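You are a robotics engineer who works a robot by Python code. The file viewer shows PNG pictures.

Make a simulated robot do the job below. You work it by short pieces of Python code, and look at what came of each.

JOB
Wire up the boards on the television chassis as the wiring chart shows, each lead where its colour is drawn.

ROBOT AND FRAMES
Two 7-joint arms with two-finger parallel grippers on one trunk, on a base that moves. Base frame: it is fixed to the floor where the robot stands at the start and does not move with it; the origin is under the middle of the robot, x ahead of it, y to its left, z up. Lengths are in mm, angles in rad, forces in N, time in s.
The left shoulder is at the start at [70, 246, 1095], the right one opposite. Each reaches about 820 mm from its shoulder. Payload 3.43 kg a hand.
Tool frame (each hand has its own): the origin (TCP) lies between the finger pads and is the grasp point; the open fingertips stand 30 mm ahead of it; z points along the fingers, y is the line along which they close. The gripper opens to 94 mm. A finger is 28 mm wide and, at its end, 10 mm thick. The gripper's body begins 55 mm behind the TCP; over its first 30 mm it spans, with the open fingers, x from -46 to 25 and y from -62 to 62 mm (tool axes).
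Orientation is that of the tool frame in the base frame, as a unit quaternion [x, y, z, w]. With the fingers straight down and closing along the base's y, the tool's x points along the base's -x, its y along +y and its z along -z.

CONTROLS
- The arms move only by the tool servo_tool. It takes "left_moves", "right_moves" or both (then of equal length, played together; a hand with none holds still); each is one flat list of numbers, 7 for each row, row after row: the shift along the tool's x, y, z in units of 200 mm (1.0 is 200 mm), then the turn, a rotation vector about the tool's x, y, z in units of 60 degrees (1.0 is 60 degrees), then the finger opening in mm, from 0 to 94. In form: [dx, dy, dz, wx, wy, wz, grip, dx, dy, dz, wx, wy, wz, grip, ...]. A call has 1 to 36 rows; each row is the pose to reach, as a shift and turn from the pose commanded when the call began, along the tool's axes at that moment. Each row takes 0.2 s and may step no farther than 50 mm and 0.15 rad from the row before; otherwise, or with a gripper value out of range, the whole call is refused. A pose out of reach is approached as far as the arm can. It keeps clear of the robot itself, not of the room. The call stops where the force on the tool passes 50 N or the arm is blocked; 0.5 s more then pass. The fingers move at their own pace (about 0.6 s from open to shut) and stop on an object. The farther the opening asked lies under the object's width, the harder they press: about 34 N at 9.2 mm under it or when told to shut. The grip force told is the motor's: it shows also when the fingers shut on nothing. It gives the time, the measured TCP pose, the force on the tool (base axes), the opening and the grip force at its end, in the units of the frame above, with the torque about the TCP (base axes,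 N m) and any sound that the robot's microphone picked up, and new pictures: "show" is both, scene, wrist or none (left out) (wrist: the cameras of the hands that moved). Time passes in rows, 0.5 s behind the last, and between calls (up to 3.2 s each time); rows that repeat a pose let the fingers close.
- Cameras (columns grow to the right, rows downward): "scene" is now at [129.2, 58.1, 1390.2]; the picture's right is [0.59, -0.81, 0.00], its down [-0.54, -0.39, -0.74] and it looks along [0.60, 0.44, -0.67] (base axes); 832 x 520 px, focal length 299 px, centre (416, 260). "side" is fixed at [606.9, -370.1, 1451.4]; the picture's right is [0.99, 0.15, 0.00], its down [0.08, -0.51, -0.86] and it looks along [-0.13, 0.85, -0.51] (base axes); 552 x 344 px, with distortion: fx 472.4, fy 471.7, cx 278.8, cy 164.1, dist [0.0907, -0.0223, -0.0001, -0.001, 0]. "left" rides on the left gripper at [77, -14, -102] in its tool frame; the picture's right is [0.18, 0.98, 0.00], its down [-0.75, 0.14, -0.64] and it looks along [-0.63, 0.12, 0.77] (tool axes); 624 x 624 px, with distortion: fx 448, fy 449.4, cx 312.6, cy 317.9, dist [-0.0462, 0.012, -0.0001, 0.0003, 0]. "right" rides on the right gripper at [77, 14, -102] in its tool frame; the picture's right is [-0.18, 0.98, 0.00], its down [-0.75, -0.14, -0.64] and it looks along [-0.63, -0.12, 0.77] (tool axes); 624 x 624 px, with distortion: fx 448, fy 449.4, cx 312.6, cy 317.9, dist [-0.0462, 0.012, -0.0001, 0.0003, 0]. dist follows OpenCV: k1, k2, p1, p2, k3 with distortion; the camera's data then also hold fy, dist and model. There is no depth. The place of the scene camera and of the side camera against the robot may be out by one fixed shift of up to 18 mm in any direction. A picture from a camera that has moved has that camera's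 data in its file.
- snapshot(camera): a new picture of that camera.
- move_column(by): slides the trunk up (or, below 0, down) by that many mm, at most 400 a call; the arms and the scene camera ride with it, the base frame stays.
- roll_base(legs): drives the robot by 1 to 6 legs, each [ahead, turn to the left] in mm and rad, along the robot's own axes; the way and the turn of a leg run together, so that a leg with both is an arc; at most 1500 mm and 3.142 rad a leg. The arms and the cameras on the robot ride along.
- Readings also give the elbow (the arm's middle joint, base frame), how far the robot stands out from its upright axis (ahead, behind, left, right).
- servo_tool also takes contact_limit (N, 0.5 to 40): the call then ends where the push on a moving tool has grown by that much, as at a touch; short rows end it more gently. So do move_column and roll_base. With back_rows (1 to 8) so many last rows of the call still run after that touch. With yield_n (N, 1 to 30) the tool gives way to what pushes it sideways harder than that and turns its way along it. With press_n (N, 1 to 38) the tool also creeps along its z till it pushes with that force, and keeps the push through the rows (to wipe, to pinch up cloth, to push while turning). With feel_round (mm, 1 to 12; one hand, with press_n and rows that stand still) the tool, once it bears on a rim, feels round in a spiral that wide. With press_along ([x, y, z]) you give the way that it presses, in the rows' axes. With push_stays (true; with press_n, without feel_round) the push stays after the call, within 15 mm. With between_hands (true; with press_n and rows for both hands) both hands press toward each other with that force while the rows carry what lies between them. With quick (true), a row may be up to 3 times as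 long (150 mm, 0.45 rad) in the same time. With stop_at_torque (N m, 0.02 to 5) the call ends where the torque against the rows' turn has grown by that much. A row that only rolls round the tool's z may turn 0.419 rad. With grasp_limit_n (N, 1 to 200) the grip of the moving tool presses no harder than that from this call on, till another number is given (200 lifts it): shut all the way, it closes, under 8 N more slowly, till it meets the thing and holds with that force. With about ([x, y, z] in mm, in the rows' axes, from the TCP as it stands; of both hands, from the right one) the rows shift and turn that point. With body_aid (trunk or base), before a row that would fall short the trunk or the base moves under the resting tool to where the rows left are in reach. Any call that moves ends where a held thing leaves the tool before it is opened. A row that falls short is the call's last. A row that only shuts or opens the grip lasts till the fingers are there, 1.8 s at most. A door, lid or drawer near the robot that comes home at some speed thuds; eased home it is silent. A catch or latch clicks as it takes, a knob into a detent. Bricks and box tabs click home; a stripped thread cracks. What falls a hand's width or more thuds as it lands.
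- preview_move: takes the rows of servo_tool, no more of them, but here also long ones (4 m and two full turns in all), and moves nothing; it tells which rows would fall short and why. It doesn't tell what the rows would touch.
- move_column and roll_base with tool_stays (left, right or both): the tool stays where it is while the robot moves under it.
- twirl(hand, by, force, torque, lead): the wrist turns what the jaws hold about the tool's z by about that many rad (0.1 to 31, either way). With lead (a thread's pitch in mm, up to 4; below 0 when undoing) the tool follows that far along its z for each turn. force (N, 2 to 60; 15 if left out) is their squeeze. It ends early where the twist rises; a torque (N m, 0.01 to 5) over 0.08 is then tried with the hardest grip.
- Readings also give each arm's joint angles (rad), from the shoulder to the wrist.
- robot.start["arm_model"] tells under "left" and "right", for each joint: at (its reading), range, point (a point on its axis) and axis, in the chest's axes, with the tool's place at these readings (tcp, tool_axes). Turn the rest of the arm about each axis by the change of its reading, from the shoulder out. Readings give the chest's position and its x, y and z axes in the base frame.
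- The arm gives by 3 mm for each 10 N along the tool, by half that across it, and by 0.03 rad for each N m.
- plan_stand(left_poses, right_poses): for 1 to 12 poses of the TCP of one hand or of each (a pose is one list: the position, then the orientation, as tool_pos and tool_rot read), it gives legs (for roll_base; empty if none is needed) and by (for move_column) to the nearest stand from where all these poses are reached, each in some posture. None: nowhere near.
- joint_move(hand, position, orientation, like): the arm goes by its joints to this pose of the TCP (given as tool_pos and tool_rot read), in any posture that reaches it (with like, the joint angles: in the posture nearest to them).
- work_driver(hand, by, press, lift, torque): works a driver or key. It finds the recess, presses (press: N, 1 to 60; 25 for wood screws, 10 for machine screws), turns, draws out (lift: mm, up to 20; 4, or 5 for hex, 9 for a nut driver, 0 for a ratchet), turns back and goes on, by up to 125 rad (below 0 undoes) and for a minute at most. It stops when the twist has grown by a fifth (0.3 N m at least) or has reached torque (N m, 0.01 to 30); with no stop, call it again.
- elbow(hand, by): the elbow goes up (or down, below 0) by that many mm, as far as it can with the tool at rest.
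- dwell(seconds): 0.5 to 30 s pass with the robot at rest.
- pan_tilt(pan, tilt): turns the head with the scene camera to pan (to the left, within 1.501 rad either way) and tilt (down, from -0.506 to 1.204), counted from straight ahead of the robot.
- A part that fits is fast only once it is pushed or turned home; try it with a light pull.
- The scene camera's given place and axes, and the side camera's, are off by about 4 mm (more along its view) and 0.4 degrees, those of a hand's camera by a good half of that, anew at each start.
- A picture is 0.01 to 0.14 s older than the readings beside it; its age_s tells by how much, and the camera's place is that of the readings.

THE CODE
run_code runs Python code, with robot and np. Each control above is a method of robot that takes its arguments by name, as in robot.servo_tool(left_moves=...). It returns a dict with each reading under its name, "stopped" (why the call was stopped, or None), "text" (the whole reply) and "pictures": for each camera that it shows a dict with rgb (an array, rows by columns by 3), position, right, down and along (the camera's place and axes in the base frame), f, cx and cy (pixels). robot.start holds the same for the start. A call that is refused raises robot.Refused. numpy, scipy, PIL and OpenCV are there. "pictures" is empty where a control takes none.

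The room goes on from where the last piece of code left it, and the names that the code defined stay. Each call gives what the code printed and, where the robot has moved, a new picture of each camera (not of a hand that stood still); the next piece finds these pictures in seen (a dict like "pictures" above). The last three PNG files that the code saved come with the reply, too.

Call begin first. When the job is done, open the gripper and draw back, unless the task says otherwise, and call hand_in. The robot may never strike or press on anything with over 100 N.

Request:
begin()

```text
The code runs in /workdir/runs/start0.
time: 0.0
left_tool_pos: [400.1, 433.6, 1114.5]
left_tool_rot: [0.0, 1.0, -0.001, 0.0]
left_wrist_force: [0.9, -0.4, 0.0]
left_wrist_torque: [0.03, -0.01, 0.0]
left_width: 94.0
left_grasp_force: 0.1
left_joint angles: [2.953, -0.145, -0.665, 1.815, 0.681, -1.513, -0.274]
left_elbow: [146.7, 222.9, 1376.7]
right_tool_pos: [357.7, 12.5, 1167.6]
right_tool_rot: [0.0, 1.0, 0.0, 0.0]
right_wrist_force: [-0.5, 0.0, -0.1]
right_wrist_torque: [0.01, -0.04, -0.02]
right_width: 94.0
right_grasp_force: 0.0
right_joint angles: [2.363, 0.312, 1.513, 1.655, 1.63, 2.087, -2.482]
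right_elbow: [271.6, -306.9, 1294.9]
trunk travel left (down, up): [-675.0, 165.0]
robot x, y, heading: [3.9, -1.9, -0.002]
stands out: [450.0, 272.0, 495.0, 366.0]
chest position: [0.4, 0.6, 1093.7]
chest axes: [[1.0, 0.0, -0.0001], [0.0, 1.0, -0.0001], [0.0001, 0.0001, 1.0]]
head pan, tilt: [0.634, 0.73]
at 0 s; pictures: scene, right, left, side
```

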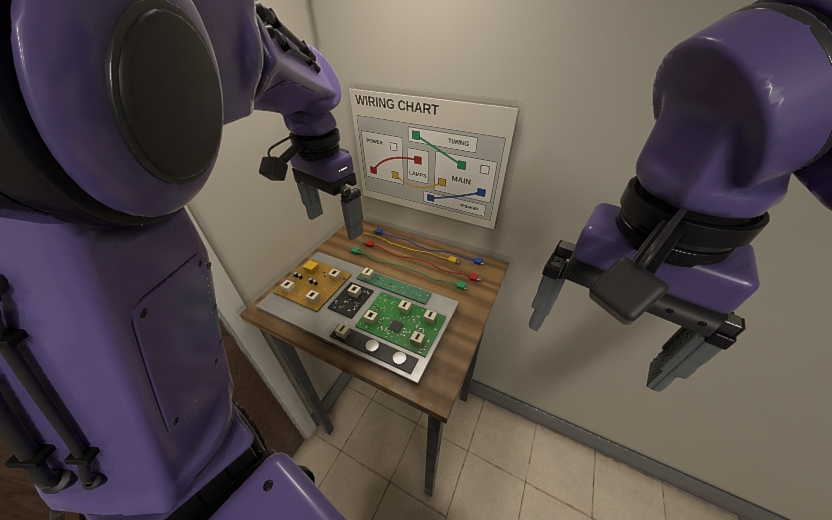

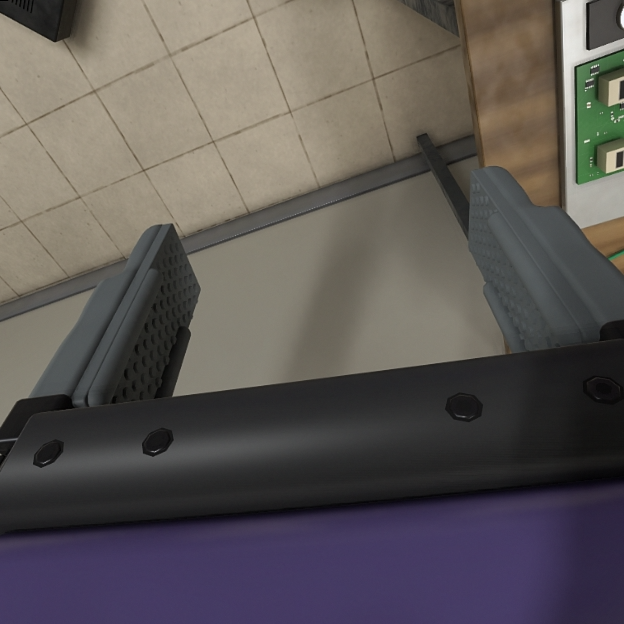

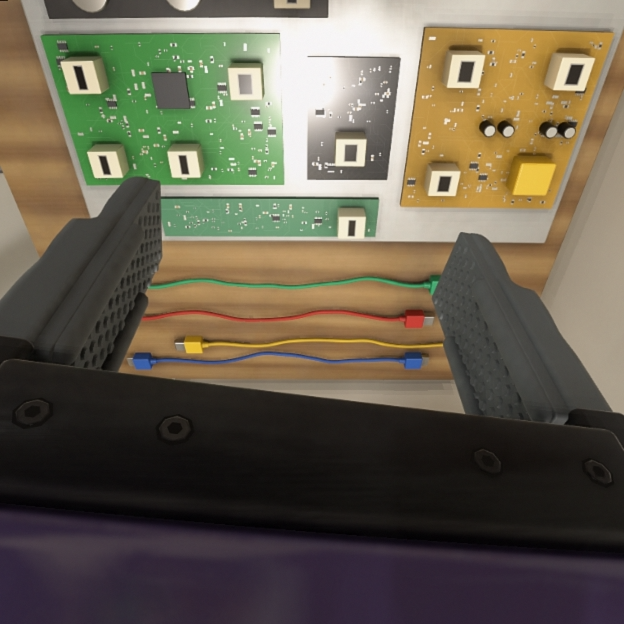

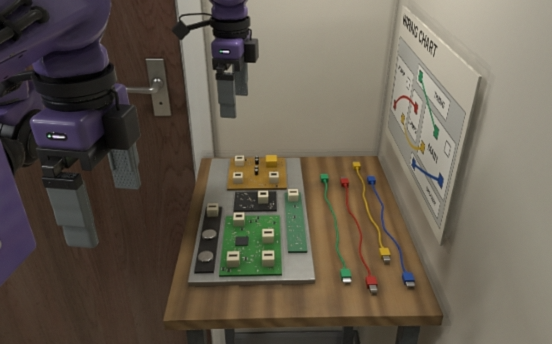

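```python
import cv2, numpy as np
from PIL import Image
print(robot.start.keys())
for k,v in robot.start['pictures'].items():
    print(k,{a:(b if a!='rgb' else b.shape) for a,b in v.items()})
print(robot.start['arm_model'])
def crop(p,x0,y0,x1,y1,s,name):
    im=Image.fromarray(p['rgb']).crop((x0,y0,x1,y1)).resize((int((x1-x0)*s),int((y1-y0)*s)),Image.LANCZOS); im.save(name)
P=robot.start['pictures']
crop(P['scene'],335,75,535,245,5,'a.png')
crop(P['scene'],235,215,515,425,4,'b.png')
crop(P['side'],160,130,450,330,4,'c.png')
```

```text
dict_keys(['stopped', 'text', 'time', 'left_tool_pos', 'left_tool_rot', 'left_wrist_force', 'left_wrist_torque', 'left_width', 'left_grasp_force', 'left_joint angles', 'left_elbow', 'right_tool_pos', 'right_tool_rot', 'right_wrist_force', 'right_wrist_torque', 'right_width', 'right_grasp_force', 'right_joint angles', 'right_elbow', 'trunk travel left (down, up)', 'robot x, y, heading', 'stands out', 'chest position', 'chest axes', 'head pan, tilt', 'pictures', 'arm_model'])
scene {'position': array([ 129.2,   58.1, 1390.2]), 'right': array([ 0.5917, -0.8062,  0.    ]), 'down': array([-0.5378, -0.3947, -0.745 ]), 'along': array([ 0.6006,  0.4408, -0.6671]), 'f': 299.3, 'cx': 416.0, 'cy': 260.0, 'age_s': 0.1, 'rgb': (520, 832, 3)}
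right {'position': array([ 281.4,   26. , 1270.6]), 'right': array([1.846e-01, 9.828e-01, 6.000e-04]), 'down': array([ 0.7529, -0.1418,  0.6427]), 'along': array([ 0.6316, -0.1182, -0.7661]), 'f': 448.0, 'cx': 312.6, 'cy': 317.9, 'fy': 449.4, 'dist': array([-0.0462,  0.012 , -0.0001,  0.0003,  0.    ]), 'model': 'radial', 'age_s': 0.103, 'rgb': (624, 624, 3)}
left {'position': array([ 321.7,  418.1, 1216.9]), 'right': array([-0.1831,  0.9831,  0.0012]), 'down': array([0.7543, 0.1397, 0.6414]), 'along': array([ 0.6304,  0.1183, -0.7672]), 'f': 448.0, 'cx': 312.6, 'cy': 317.9, 'fy': 449.4, 'dist': array([-0.0462,  0.012 , -0.0001,  0.0003,  0.    ]), 'model': 'radial', 'age_s': 0.095, 'rgb': (624, 624, 3)}
side {'position': array([ 606.9, -370.1, 1451.4]), 'right': array([0.9884, 0.1518, 0.    ]), 'down': array([ 0.0781, -0.5087, -0.8574]), 'along': array([-0.1302,  0.8475, -0.5146]), 'f': 472.4, 'cx': 278.8, 'cy': 164.1, 'fy': 471.7, 'dist': array([ 0.0907, -0.0223, -0.0001, -0.001 ,  0.    ]), 'model': 'radial', 'age_s': 0.109, 'rgb': (344, 552, 3)}
{'left': {'at': [2.95362, -0.14416, -0.66462, 1.81444, 0.68033, -1.51337, -0.27437], 'range': [[-1.15192, 2.96706], [-0.40143, 2.56563], [-2.56563, 2.56563], [0.03491, 2.51327], [-2.86234, 2.86234], [-2.86234, 2.86234], [-3.00197, 3.00197]], 'point': [[69.9, 177.0, 0.1], [69.9, 246.2, 0.1], [85.9, 233.7, 84.5], [146.8, 222.7, 279.8], [235.0, 290.0, 276.0], [399.2, 432.6, 209.5], [399.3, 432.6, 154.5]], 'axis': [[0.0, -1.0, -0.0001], [-0.9824, 0.0, 0.1867], [-0.1848, 0.1437, -0.9722], [-0.5848, 0.7789, 0.2263], [-0.7219, -0.627, 0.2927], [0.2341, -0.8337, 0.5002], [-0.0005, -0.0002, 1.0]], 'slides': [False, False, False, False, False, False, False], 'tcp': [399.3, 432.7, 19.5], 'tool_axes': [[-1.0, 0.0003, -0.0005], [0.0003, 1.0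, 0.0002], [0.0005, 0.0002, -1.0]]}, 'right': {'at': [2.363, 0.31189, 1.51355, 1.65422, 1.62979, 2.08689, -2.48256], 'range': [[-1.15192, 2.96706], [-0.40143, 2.56563], [-2.56563, 2.56563], [0.03491, 2.51327], [-2.86234, 2.86234], [-2.86234, 2.86234], [-3.00197, 3.00197]], 'point': [[69.9, -177.2, 0.1], [69.9, -246.4, 0.1], [127.9, -273.0, 58.9], [271.0, -307.1, 201.5], [312.7, -209.7, 234.9], [358.0, 11.4, 262.5], [358.0, 11.5, 207.5]], 'axis': [[0.0, -1.0, -0.0001], [0.7119, 0.0001, -0.7022], [0.6683, -0.307, 0.6776], [-0.6985, 0.0543, 0.7136], [0.1993, 0.9724, 0.1211], [-0.5301, 0.6852, -0.4995], [0.0002, 0.0012, -1.0]], 'slides': [False, False, False, False, False, False, False], 'tcp': [358.1, 11.7, 72.5], 'tool_axes': [[-1.0, 0.0, -0.0002], [0.0, 1.0, 0.0012], [0.0002, 0.0012, -1.0]]}}
at 0 s; pictures: a.png, b.png, c.png
```

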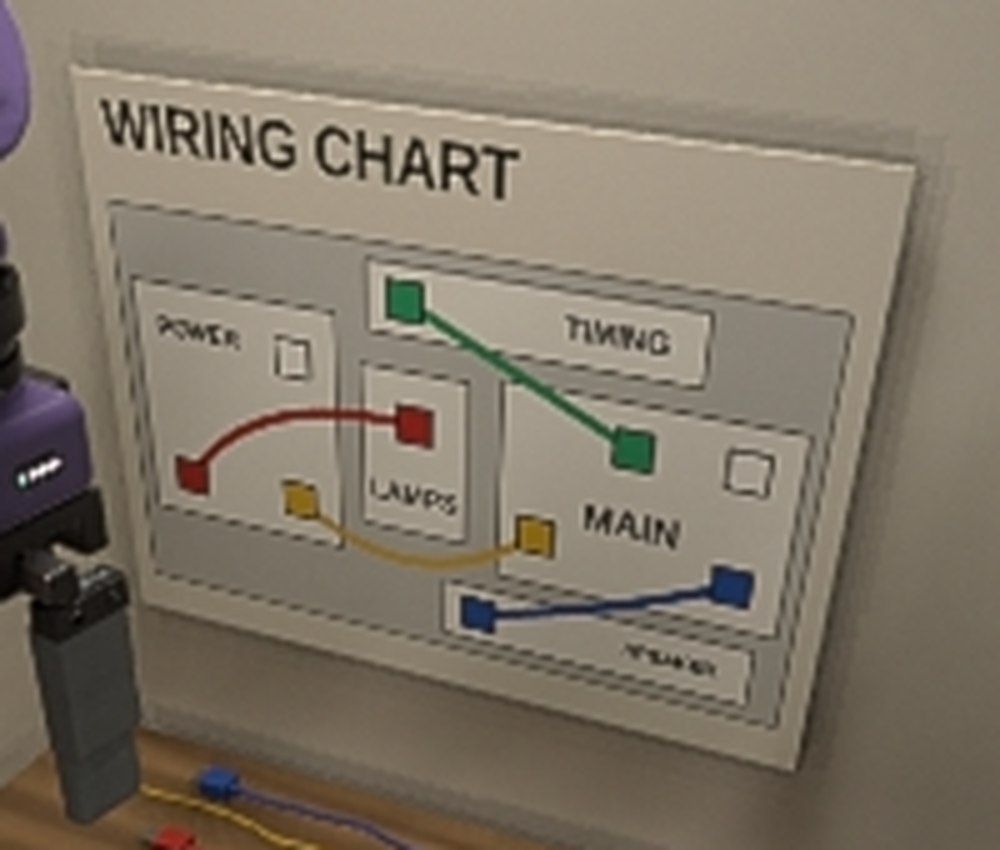

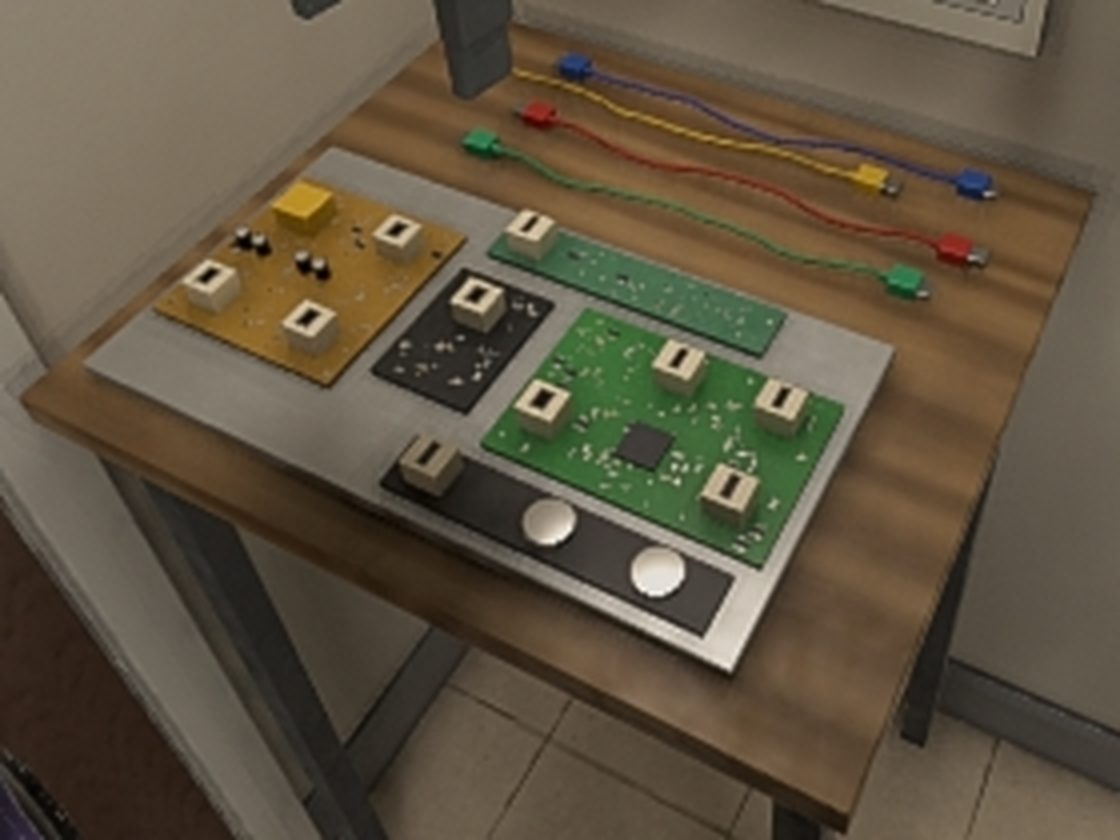

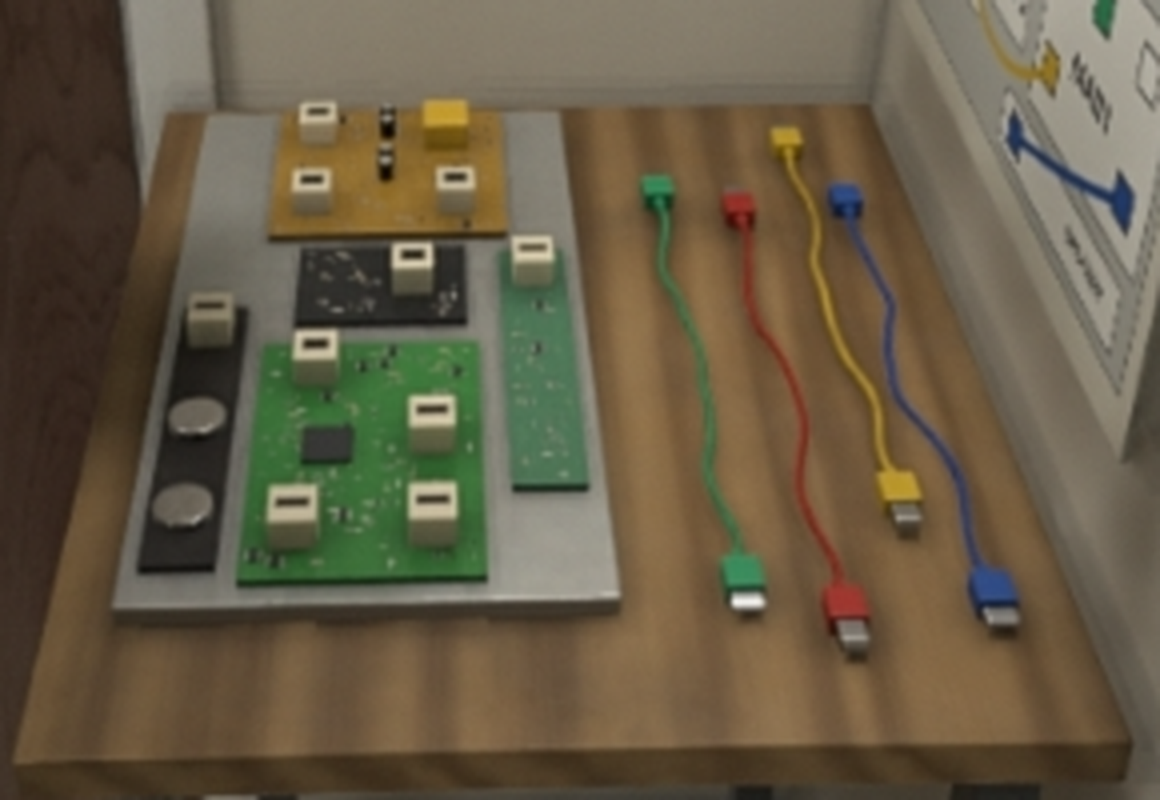

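```python
from scipy.spatial.transform import Rotation as Rot
np.set_printoptions(precision=2,suppress=True,linewidth=150)
def Kd(p):
    K=np.array([[p['f'],0,p['cx']],[0,p.get('fy',p['f']),p['cy']],[0,0,1.]])
    d=np.array(p.get('dist',np.zeros(5)),float)
    return K,d
def Rc(p):
    M=np.array([p['right'],p['down'],p['along']],float).T
    u,s,vt=np.linalg.svd(M); return u@vt
def ray(p,uv):
    K,d=Kd(p)
    n=cv2.undistortPoints(np.array([[uv]],float),K,d)[0,0]
    v=Rc(p)@np.array([n[0],n[1],1]); return np.array(p['position'],float),v/np.linalg.norm(v)
def proj(p,X):
    K,d=Kd(p); X=np.atleast_2d(np.array(X,float))
    c=(X-p['position'])@Rc(p)
    return cv2.projectPoints(c,np.zeros(3),np.zeros(3),K,d)[0][:,0].squeeze()
def onz(p,uv,z):
    o,v=ray(p,uv); return o+v*(z-o[2])/v[2]
def tri(obs):
    A=np.zeros((3,3));b=np.zeros(3)
    for p,uv in obs:
        o,v=ray(p,uv); M=np.eye(3)-np.outer(v,v); A+=M;b+=M@o
    X=np.linalg.solve(A,b)
    return X,[np.round(proj(p,X)-np.array(uv),1) for p,uv in obs]
def sc(x,y): return (235+x/4-.5,215+y/4-.5)
def sd(x,y): return (160+x/4-.5,130+y/4-.5)
S={'pw_red':((574,72),sc(210,276),sd(317,111)),
'pw_yel':((465,69),sc(310,317),sd(311,180)),
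'pw_no':((443,182),sc(398,234),sd(455,177)),
'lamp':((351,152),sc(477,294),sd(412,254)),
'timing':((351,227),sc(531,227),sd(533,246)),
'm_yel':((245,82),sc(543,401),sd(315,343)),
'm_grn':((184,163),sc(679,358),sd(431,409)),
'm_no':((104,163),sc(782,400),sd(432,498)),
'm_blue':((81,77),sc(731,484),sd(293,501)),
'g_R':(None,sc(904,280),sd(742,572)),
'r_L':((414,319),sc(538,113),sd(738,205)),
'y_R':((193,344),sc(871,176),sd(898,485)),
'b_L':((413,360),sc(574,65),sd(846,196)),
'b_R':((142,360),sc(972,183),sd(992,582)),
'tab_nr':(None,sc(848,815),sd(15,765)),
'tab_fr':(None,sc(1092,190),sd(1130,745)),
'tab_nl':(None,sc(20,398),sd(168,114)),
'tab_fl':(None,None,sd(872,104)),
}
for k,v in S.items():
    obs=[(P[c],uv) for c,uv in zip(['left','scene','side'],v) if uv is not None]
    if len(obs)>1: print(k,*tri(obs))
crop(P['left'],0,0,624,400,2.2,'a.png')
```

```text
pw_red [353.09 617.09 859.2 ] [array([-0.9,  0.5]), array([-0.5, -1.3]), array([-0.6,  1.1])]
pw_yel [367.17 538.76 859.45] [array([0.1, 0.9]), array([-0.2, -0.9]), array([-0.8,  0.9])]
pw_no [449.86 553.94 857.98] [array([ 0.6, -1.4]), array([-0. , -1.9]), array([-0.8,  1.6])]
lamp [439.79 472.19 859.68] [array([ 0.7, -0.8]), array([ 0.1, -1.2]), array([-0.6,  1. ])]
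timing [504.2  488.04 859.41] [array([ 0.9, -1.4]), array([ 0.2, -1.9]), array([-0.9,  1.6])]
m_yel [404.31 384.79 859.94] [array([ 1.3, -0.1]), array([ 0.3, -1.4]), array([-1.2,  1.1])]
m_grn [472.57 341.92 860.43] [array([ 1.5, -0.5]), array([ 0.5, -1.2]), array([-1.1,  0.8])]
m_no [483.52 277.89 860.78] [array([ 2. , -0.6]), array([ 0.7, -1.6]), array([-1.6,  1.1])]
m_blue [421.23 267.54 861.16] [array([2.1, 0.3]), array([ 0.6, -1. ]), array([-1.4,  0.6])]
g_R [627.48 282.5  831.2 ] [array([-0.3, -1.2]), array([-1. ,  1.5])]
r_L [615.63 589.31 833.21] [array([ 0.6, -1.5]), array([ 0.2, -1.5]), array([-0.6,  1.2])]
y_R [698.37 348.14 836.14] [array([ 1.3, -0.2]), array([ 0.5, -1.3]), array([-1.4,  1.4])]
b_L [678.96 609.92 832.03] [array([ 0.6, -1.3]), array([ 0.2, -1.6]), array([-0.8,  1.4])]
b_R [736.11 288.06 836.04] [array([ 1.8, -0.5]), array([ 0.7, -1.8]), array([-2. ,  1.9])]
tab_nr [333.4  140.39 818.99] [array([-0.3, -1.2]), array([-1. ,  0.9])]
tab_fr [791.12 221.88 819.8 ] [array([-0.1, -0.5]), array([-0.4,  0.7])]
tab_nl [240.81 662.11 821.26] [array([-0.2, -1.3]), array([-0.7,  1. ])]
at 0 s; pictures: a.png
```

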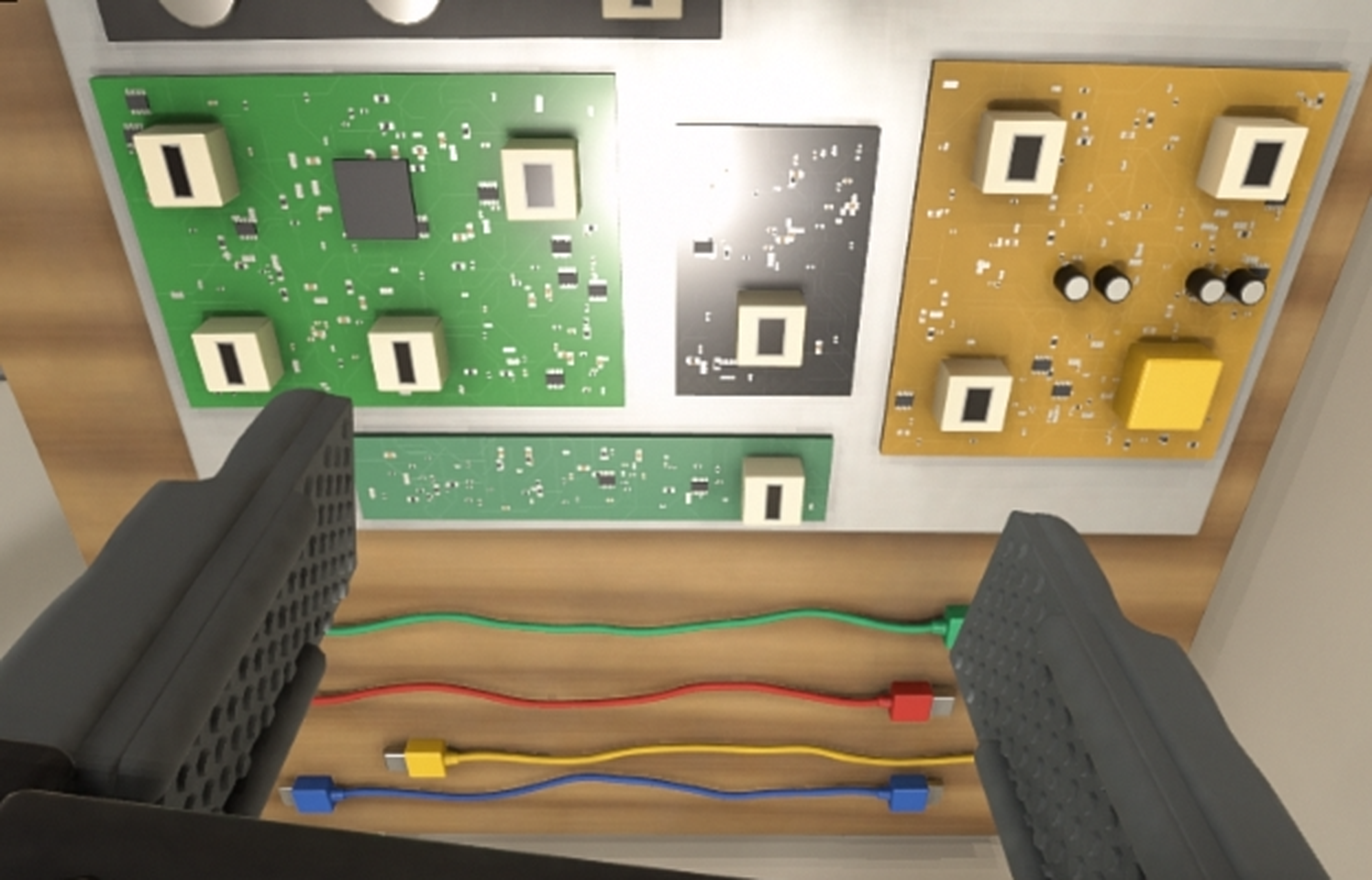

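```python
r=robot.pan_tilt(pan=0.9,tilt=1.1); A1=r['pictures']['scene']; Image.fromarray(A1['rgb']).resize((1248,780),Image.LANCZOS).save('a.png')
r=robot.pan_tilt(pan=-0.2,tilt=1.0); A2=r['pictures']['scene']; Image.fromarray(A2['rgb']).resize((1248,780),Image.LANCZOS).save('b.png')
r=robot.pan_tilt(pan=0.634,tilt=0.73)
print(r['text'])
# chart corners
def sa(x,y): return (335+x/5-.5,75+y/5-.5)
for n,a,b in [('chart br',sa(797,770),sd(1125,458)),('chart tr',sa(917,165),(481,76)),('chart tl',sa(72,68),(403,-2)),('blue R',sa(732,586),sd(1120,200)),('yel',sa(535,536),sd(1050,72))]:
    print(n,*tri([(P['scene'],a),(P['side'],b)]))
```

```text
time: 4.5
left_tool_pos: [400.1, 433.5, 1114.5]
left_tool_rot: [0.0, 1.0, -0.001, 0.0]
left_wrist_force: [0.1, -0.4, -0.2]
left_wrist_torque: [0.01, -0.01, 0.04]
left_width: 94.0
left_grasp_force: 0.0
left_joint angles: [2.953, -0.145, -0.665, 1.815, 0.681, -1.513, -0.274]
left_elbow: [146.7, 222.9, 1376.7]
right_tool_pos: [357.8, 12.5, 1167.7]
right_tool_rot: [0.0, 1.0, 0.0, 0.0]
right_wrist_force: [-0.8, 0.3, 0.2]
right_wrist_torque: [0.0, 0.01, 0.02]
right_width: 94.0
right_grasp_force: 0.0
right_joint angles: [2.363, 0.312, 1.513, 1.655, 1.63, 2.087, -2.482]
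right_elbow: [271.6, -306.9, 1294.9]
trunk travel left (down, up): [-675.0, 165.0]
robot x, y, heading: [3.9, -1.9, -0.002]
stands out: [450.0, 272.0, 495.0, 366.0]
chest position: [0.4, 0.6, 1093.7]
chest axes: [[1.0, 0.0, -0.0001], [0.0, 1.0, -0.0001], [0.0001, 0.0001, 1.0]]
head pan, tilt: [0.632, 0.73]
chart br [779.53 278.12 922.4 ] [array([-0.3, -1.5]), array([-1.1,  2.1])]
chart tr [ 782.95  281.82 1217.51] [array([-0. , -1.1]), array([-0.5,  1.5])]
chart tl [ 704.3   687.05 1224.1 ] [array([-1. , -5.1]), array([-1.2,  5.6])]
blue R [ 768.59  326.36 1019.96] [array([-0.2, -1.2]), array([-0.7,  1.6])]
yel [ 751.37  432.31 1021.71] [array([-0.1, -1. ]), array([-0.5,  1.3])]
at 5 s; pictures: scene, side, a.png, b.png
```

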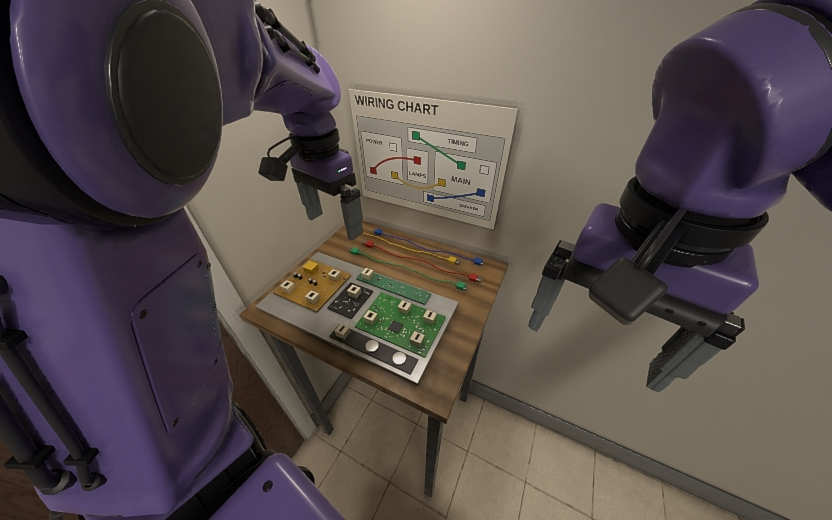

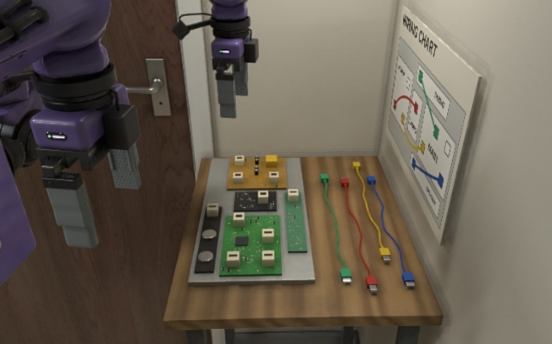

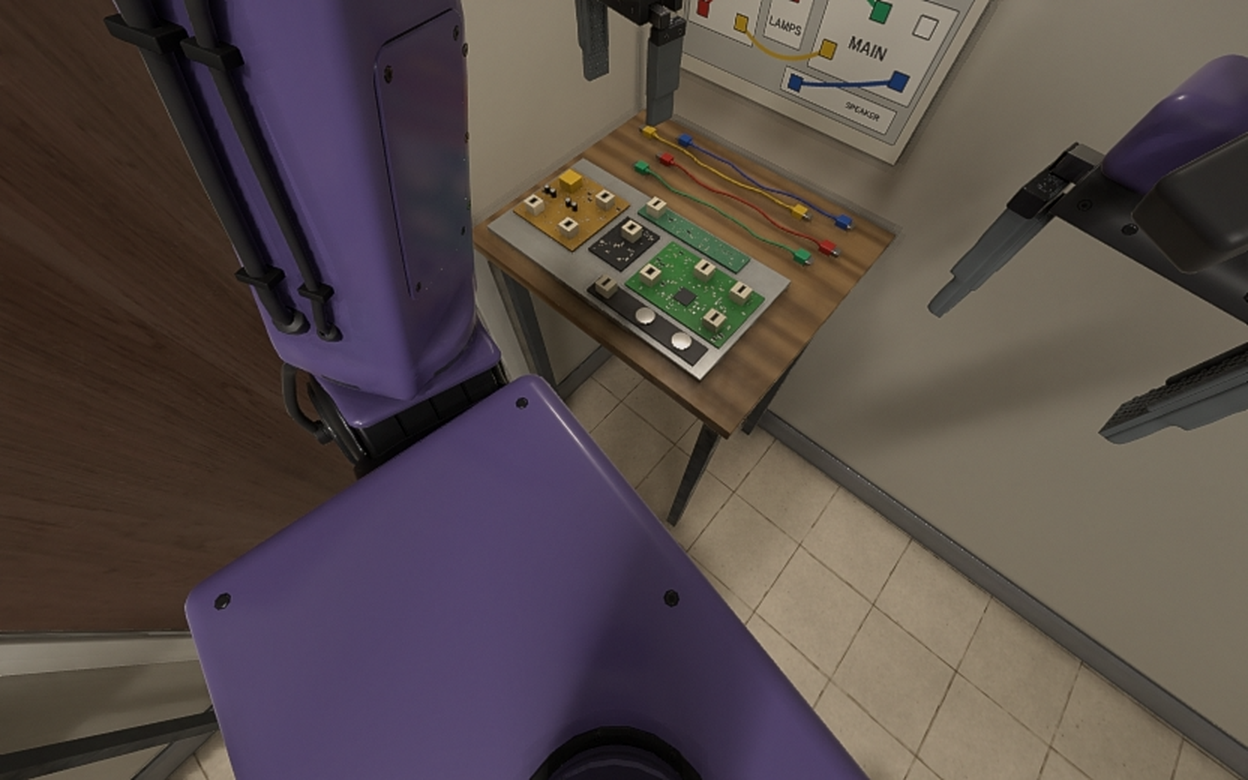

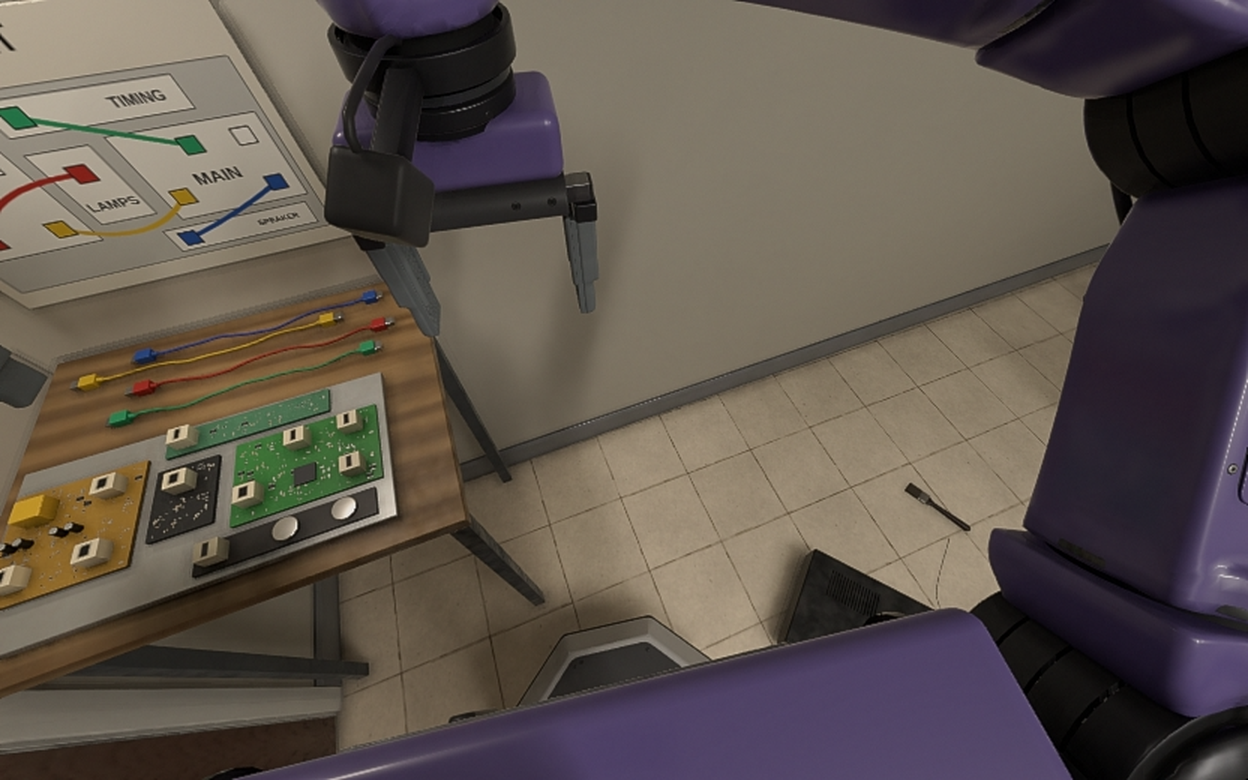

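```python
TH=np.radians(10.08)
RT=Rot.from_euler('z',TH).as_matrix()   # table axes (u,v,z) in base
def B(p): return RT@np.array(p,float)
def T(p): return (np.array(p,float))@RT
ST=dict(r)
def upd(r):
    global ST
    ST.update({k:v for k,v in r.items()}); return r
def pose(h='left'):
    return np.array(ST[h+'_tool_pos'],float),Rot.from_quat(ST[h+'_tool_rot']).as_matrix()
def ori(yaw,tilt=0,roll=0):
    # yaw(deg): table direction of tool +x (camera side) when vertical; tilt(deg)>0: fingers swing toward the camera side (camera goes up)
    c,s=np.cos(np.radians(yaw)),np.sin(np.radians(yaw))
    x=np.array([c,s,0]);z=np.array([0,0,-1.]);y=np.cross(z,x)
    return RT@np.array([x,y,z]).T@Rot.from_euler('y',tilt,degrees=True).as_matrix()@Rot.from_euler('x',roll,degrees=True).as_matrix()
def rows_for(h,wps,grip,step=35,astep=0.12,start=None,pivot=None):
    p0,R0=pose(h) if start is None else start
    rows=[];pp,Rp=p0,R0
    pv=np.zeros(3) if pivot is None else np.array(pivot,float)
    for wp in wps:
        p,R=wp[0],wp[1]; g=wp[2] if len(wp)>2 else grip
        rv=Rot.from_matrix(Rp.T@R).as_rotvec()
        a,b=pp+Rp@pv,p+R@pv
        n=int(max(1,np.ceil((np.linalg.norm(b-a)+np.linalg.norm(rv)*np.linalg.norm(pv))/step),np.ceil(np.linalg.norm(rv)/astep)))
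        for i in range(1,n+1):
            Ri=Rp@Rot.from_rotvec(rv*i/n).as_matrix(); pi=a+(b-a)*i/n-Ri@pv
            rows.append(list(R0.T@(pi-p0)/200)+list(Rot.from_matrix(R0.T@Ri).as_rotvec()/np.radians(60))+[g])
        pp,Rp=p,R
    return rows
GRIP={'left':94,'right':94}
def rep(r,h='left'):
    p,R=pose(h)
    print(h,'stop:',r['stopped'],'| uvz',T(p),'| F',T(ST[h+'_wrist_force']),'w',ST[h+'_width'],'gf',ST[h+'_grasp_force'],'q',np.array(ST[h+'_joint angles']),'elb',T(ST[h+'_elbow']))
    for l in r['text'].split('\n'):
        if not any(l.startswith(k) for k in ('time','left_','right_','trunk travel','robot x','stands out','chest','head pan')): print('   >',l)
def go(wps,h='left',grip=None,step=35,astep=0.12,hold=0,pivot=None,quiet=False,**kw):
    if grip is None: grip=GRIP[h]
    rows=rows_for(h,wps,grip,step,astep,pivot=pivot)
    rows+= [rows[-1]]*hold
    assert len(rows)<=36,len(rows)
    GRIP[h]=rows[-1][-1]
    r=upd(robot.servo_tool(**{h+'_moves':[float(x) for row in rows for x in row]},**kw))
    if not quiet: rep(r,h)
    return r
def prev(wps,h='left'):
    rows=rows_for(h,wps,GRIP[h],step=80,astep=0.25)
    r=robot.preview_move(**{h+'_moves':[float(x) for row in rows for x in row]}); print(r['text']); return r
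AM=robot.start['arm_model']
def fk(h,q,chest=None):
    m=AM[h]; Rr=np.eye(3); t=np.zeros(3); pts=[]
    for i in range(7):
        pt=np.array(m['point'][i]); ax=np.array(m['axis'][i]); ax=ax/np.linalg.norm(ax)
        pts.append(Rr@pt+t)
        Ri=Rot.from_rotvec(ax*(q[i]-m['at'][i])).as_matrix()
        t=Rr@(pt-Ri@pt)+t; Rr=Rr@Ri
    if chest is None: c=np.array(ST['chest position']); C=np.array(ST['chest axes']).T
    else: c,C=chest
    return C@(Rr@np.array(m['tcp'])+t)+c, C@Rr@np.array(m['tool_axes']).T, np.array(pts)@C.T+c
from scipy.optimize import least_squares
def ik(h,p,R,q0,chest=None,w=0.5):
    lo,hi=np.array(AM[h]['range']).T
    q0=np.clip(q0,lo+.02,hi-.02)
    def f(q):
        a,b,_=fk(h,q,chest); return np.r_[a-p,200*Rot.from_matrix(R.T@b).as_rotvec(),w*(q-q0)]
    s=least_squares(f,q0,bounds=(lo+.01,hi-.01)); return s.x,np.linalg.norm(s.fun[:6])
print(fk('left',ST['left_joint angles'])[:2])
for k,v in S.items():
    obs=[(P[c],uv) for c,uv in zip(['left','scene','side'],v) if uv is not None]
    if len(obs)>1: print(k,T(tri(obs)[0]))
print('corner floor',T(onz(A2,(340/1.5,655/1.5),0)),T(onz(A2,(520/1.5,463/1.5),0)),T(onz(A2,(1000/1.5,300/1.5),0)))
print('left wall floor',T(onz(A1,(570/1.5,398/1.5),0)),T(onz(A1,(610/1.5,357/1.5),0)))
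print('box',onz(A2,(815/1.5,550/1.5),60),onz(A2,(780/1.5,645/1.5),60),'base front',onz(A2,(650/1.5,617/1.5),300))
q=np.array(ST['left_joint angles'])
for name,p,R in [('gR grasp',(667,190,852),ori(90,-45)),('ins A pw_red',(456,520,890),ori(90,45)),('ins A m_blue',(462,165,890),ori(90,45)),('gL grasp',(667,470,852),ori(-90,-45)),('ins B timing',(582,418,890),ori(-90,45)),('gL grasp camtop',(667,470,852),ori(90,45))]:
    s,e=ik('left',B(p),R,q); print(name,s,round(e,1),T(fk('left',s)[2][3]),T(fk('left',s)[2][5]))
```

```text
(array([ 399.67,  433.23, 1112.92]), array([[-1., -0.,  0.],
       [-0.,  1.,  0.],
       [-0.,  0., -1.]]))
pw_red [455.64 545.77 859.2 ]
pw_yel [455.8  466.18 859.45]
pw_no [539.86 466.66 857.98]
lamp [515.65 387.92 859.68]
timing [581.84 392.26 859.41]
m_yel [465.42 308.09 859.94]
m_grn [525.12 253.93 860.43]
m_no [524.69 188.98 860.78]
m_blue [461.55 189.69 861.16]
g_R [667.24 168.32 831.2 ]
r_L [709.27 472.46 833.21]
y_R [748.52 220.53 836.14]
b_L [775.22 481.67 832.03]
b_R [775.17 154.77 836.04]
tab_nr [352.82  79.87 818.99]
tab_fr [817.74  79.99 819.8 ]
tab_nl [352.98 609.74 821.26]
corner floor [444.71 635.67   0.  ] [800.27  60.87   0.  ] [  779.72 -1974.77     0.  ]
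left wall floor [479.83 615.5    0.  ] [688.25 623.18  -0.  ]
box [ 319.33 -602.94   60.  ] [ 119.44 -417.38   60.  ] base front [225.09 -92.01 300.  ]
gR grasp [ 1.96  0.38 -0.02  1.03  1.11 -1.4  -1.73] 0.0 [ 386.71  292.72 1168.66] [666.86 324.31 986.39]
ins A pw_red [ 2.26 -0.11 -0.75  2.02 -0.5  -0.31 -1.18] 0.0 [ 343.77  176.46 1261.78] [ 455.88  385.64 1024.34]
ins A m_blue [ 2.52 -0.39  0.18  1.92 -0.21 -1.21 -0.32] 0.0 [ 267.9    85.93 1292.68] [ 461.94   30.65 1024.36]
gL grasp [ 1.63 -0.13 -1.09  1.01  0.7  -1.01  1.65] 0.0 [ 396.91  169.45 1096.45] [667.   335.72 986.43]
ins B timing [ 2.14  0.69 -0.39  1.02  1.21 -1.82  1.32] 0.0 [ 340.48  385.48 1187.14] [ 581.99  552.4  1024.3 ]
gL grasp camtop [ 1.84  0.06 -0.62  1.02 -0.01 -0.99 -1.18] 0.0 [ 398.12  213.93 1146.54] [666.88 335.64 986.34]
at 5 s; pictures: none, as the robot has not moved
```

```python
wps=[(B((490,330,1040)),ori(90,40))]
prev(wps)
r=go(wps,astep=0.1,show='wrist'); V1=r['pictures']['left']
```

```text
every row is in reach
left stop: None | uvz [ 488.42  330.11 1039.5 ] | F [ 0.7   0.49 -0.1 ] w 94.0 gf 0.0 q [ 2.85 -0.26 -0.27  2.01 -0.18 -1.11 -0.99] elb [ 205.4   143.57 1358.9 ]
   > left joints allow a turn about the tool's z of: [3.491, -0.175]
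at 8 s; pictures: scene, left, side
```

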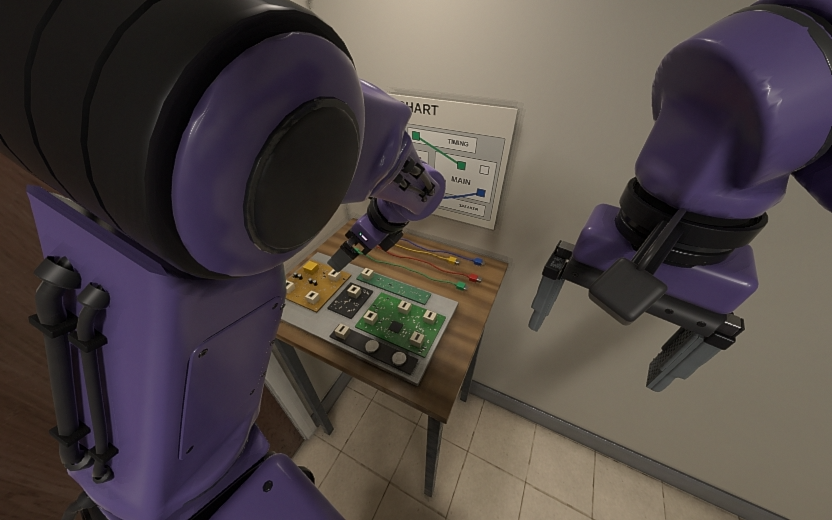

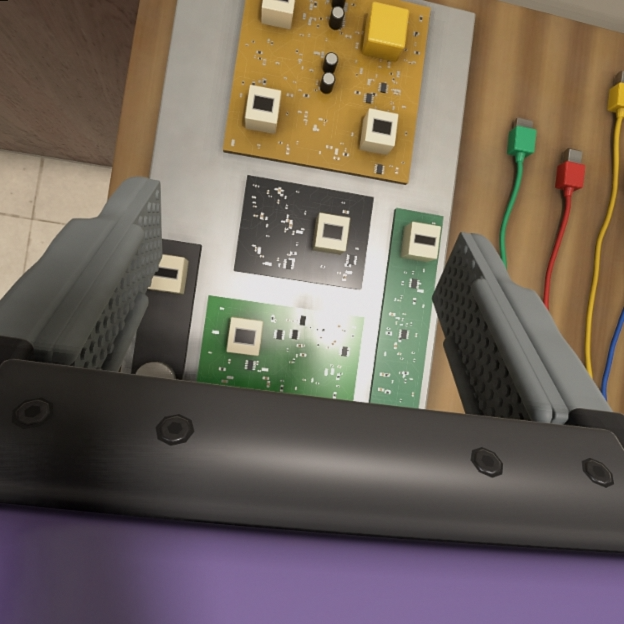

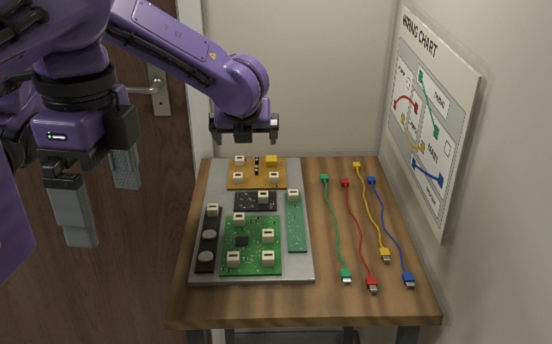

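```python
VS=[]
for p in [(470,470,925),(530,350,925),(440,270,925),(500,180,925)]:
    r=go([(B(p),ori(90,40))],hold=2,show='wrist'); VS.append(r['pictures']['left'])
def mont(ps,name,box=(0,0,624,440),s=1.4,cols=2):
    ims=[np.array(Image.fromarray(p['rgb']).crop(box).resize((int((box[2]-box[0])*s),int((box[3]-box[1])*s)),Image.LANCZOS)) for p in ps]
    while len(ims)%cols: ims.append(ims[0]*0)
    Image.fromarray(np.vstack([np.hstack(ims[i:i+cols]) for i in range(0,len(ims),cols)])).save(name)
mont(VS,'a.png')
```

```text
left stop: None | uvz [470.68 469.16 926.5 ] | F [-0.27 -0.97  0.6 ] w 94.0 gf 0.0 q [ 2.53 -0.05 -0.58  2.04 -0.57 -0.57 -1.06] elb [ 294.61  202.05 1316.5 ]
   > left joints allow a turn about the tool's z of: [2.618, -2.094]
left stop: None | uvz [529.56 349.61 924.6 ] | F [ 0.32 -0.46  0.3 ] w 94.0 gf 0.0 q [ 2.47 -0.19 -0.32  1.88 -0.3  -0.88 -0.9 ] elb [ 297.48  150.76 1299.4 ]
   > left joints allow a turn about the tool's z of: [2.967, -0.524]
left stop: None | uvz [439.01 272.16 925.3 ] | F [0.72 0.07 0.2 ] w 94.0 gf 0.0 q [ 2.73 -0.19  0.    2.2  -0.44 -0.97 -0.52] elb [ 242.18  154.5  1342.2 ]
   > left joints allow a turn about the tool's z of: [3.84, -0.349]
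left stop: None | uvz [500.09 180.36 925.8 ] | F [ 0.87 -0.26 -1.1 ] w 94.0 gf 0.0 q [ 2.55 -0.18  0.17  1.85 -0.3  -1.28 -0.36] elb [ 281.71  140.36 1312.3 ]
   > left joints allow a turn about the tool's z of: [3.84, -0.349]
at 15 s; pictures: scene, left, side, a.png
```

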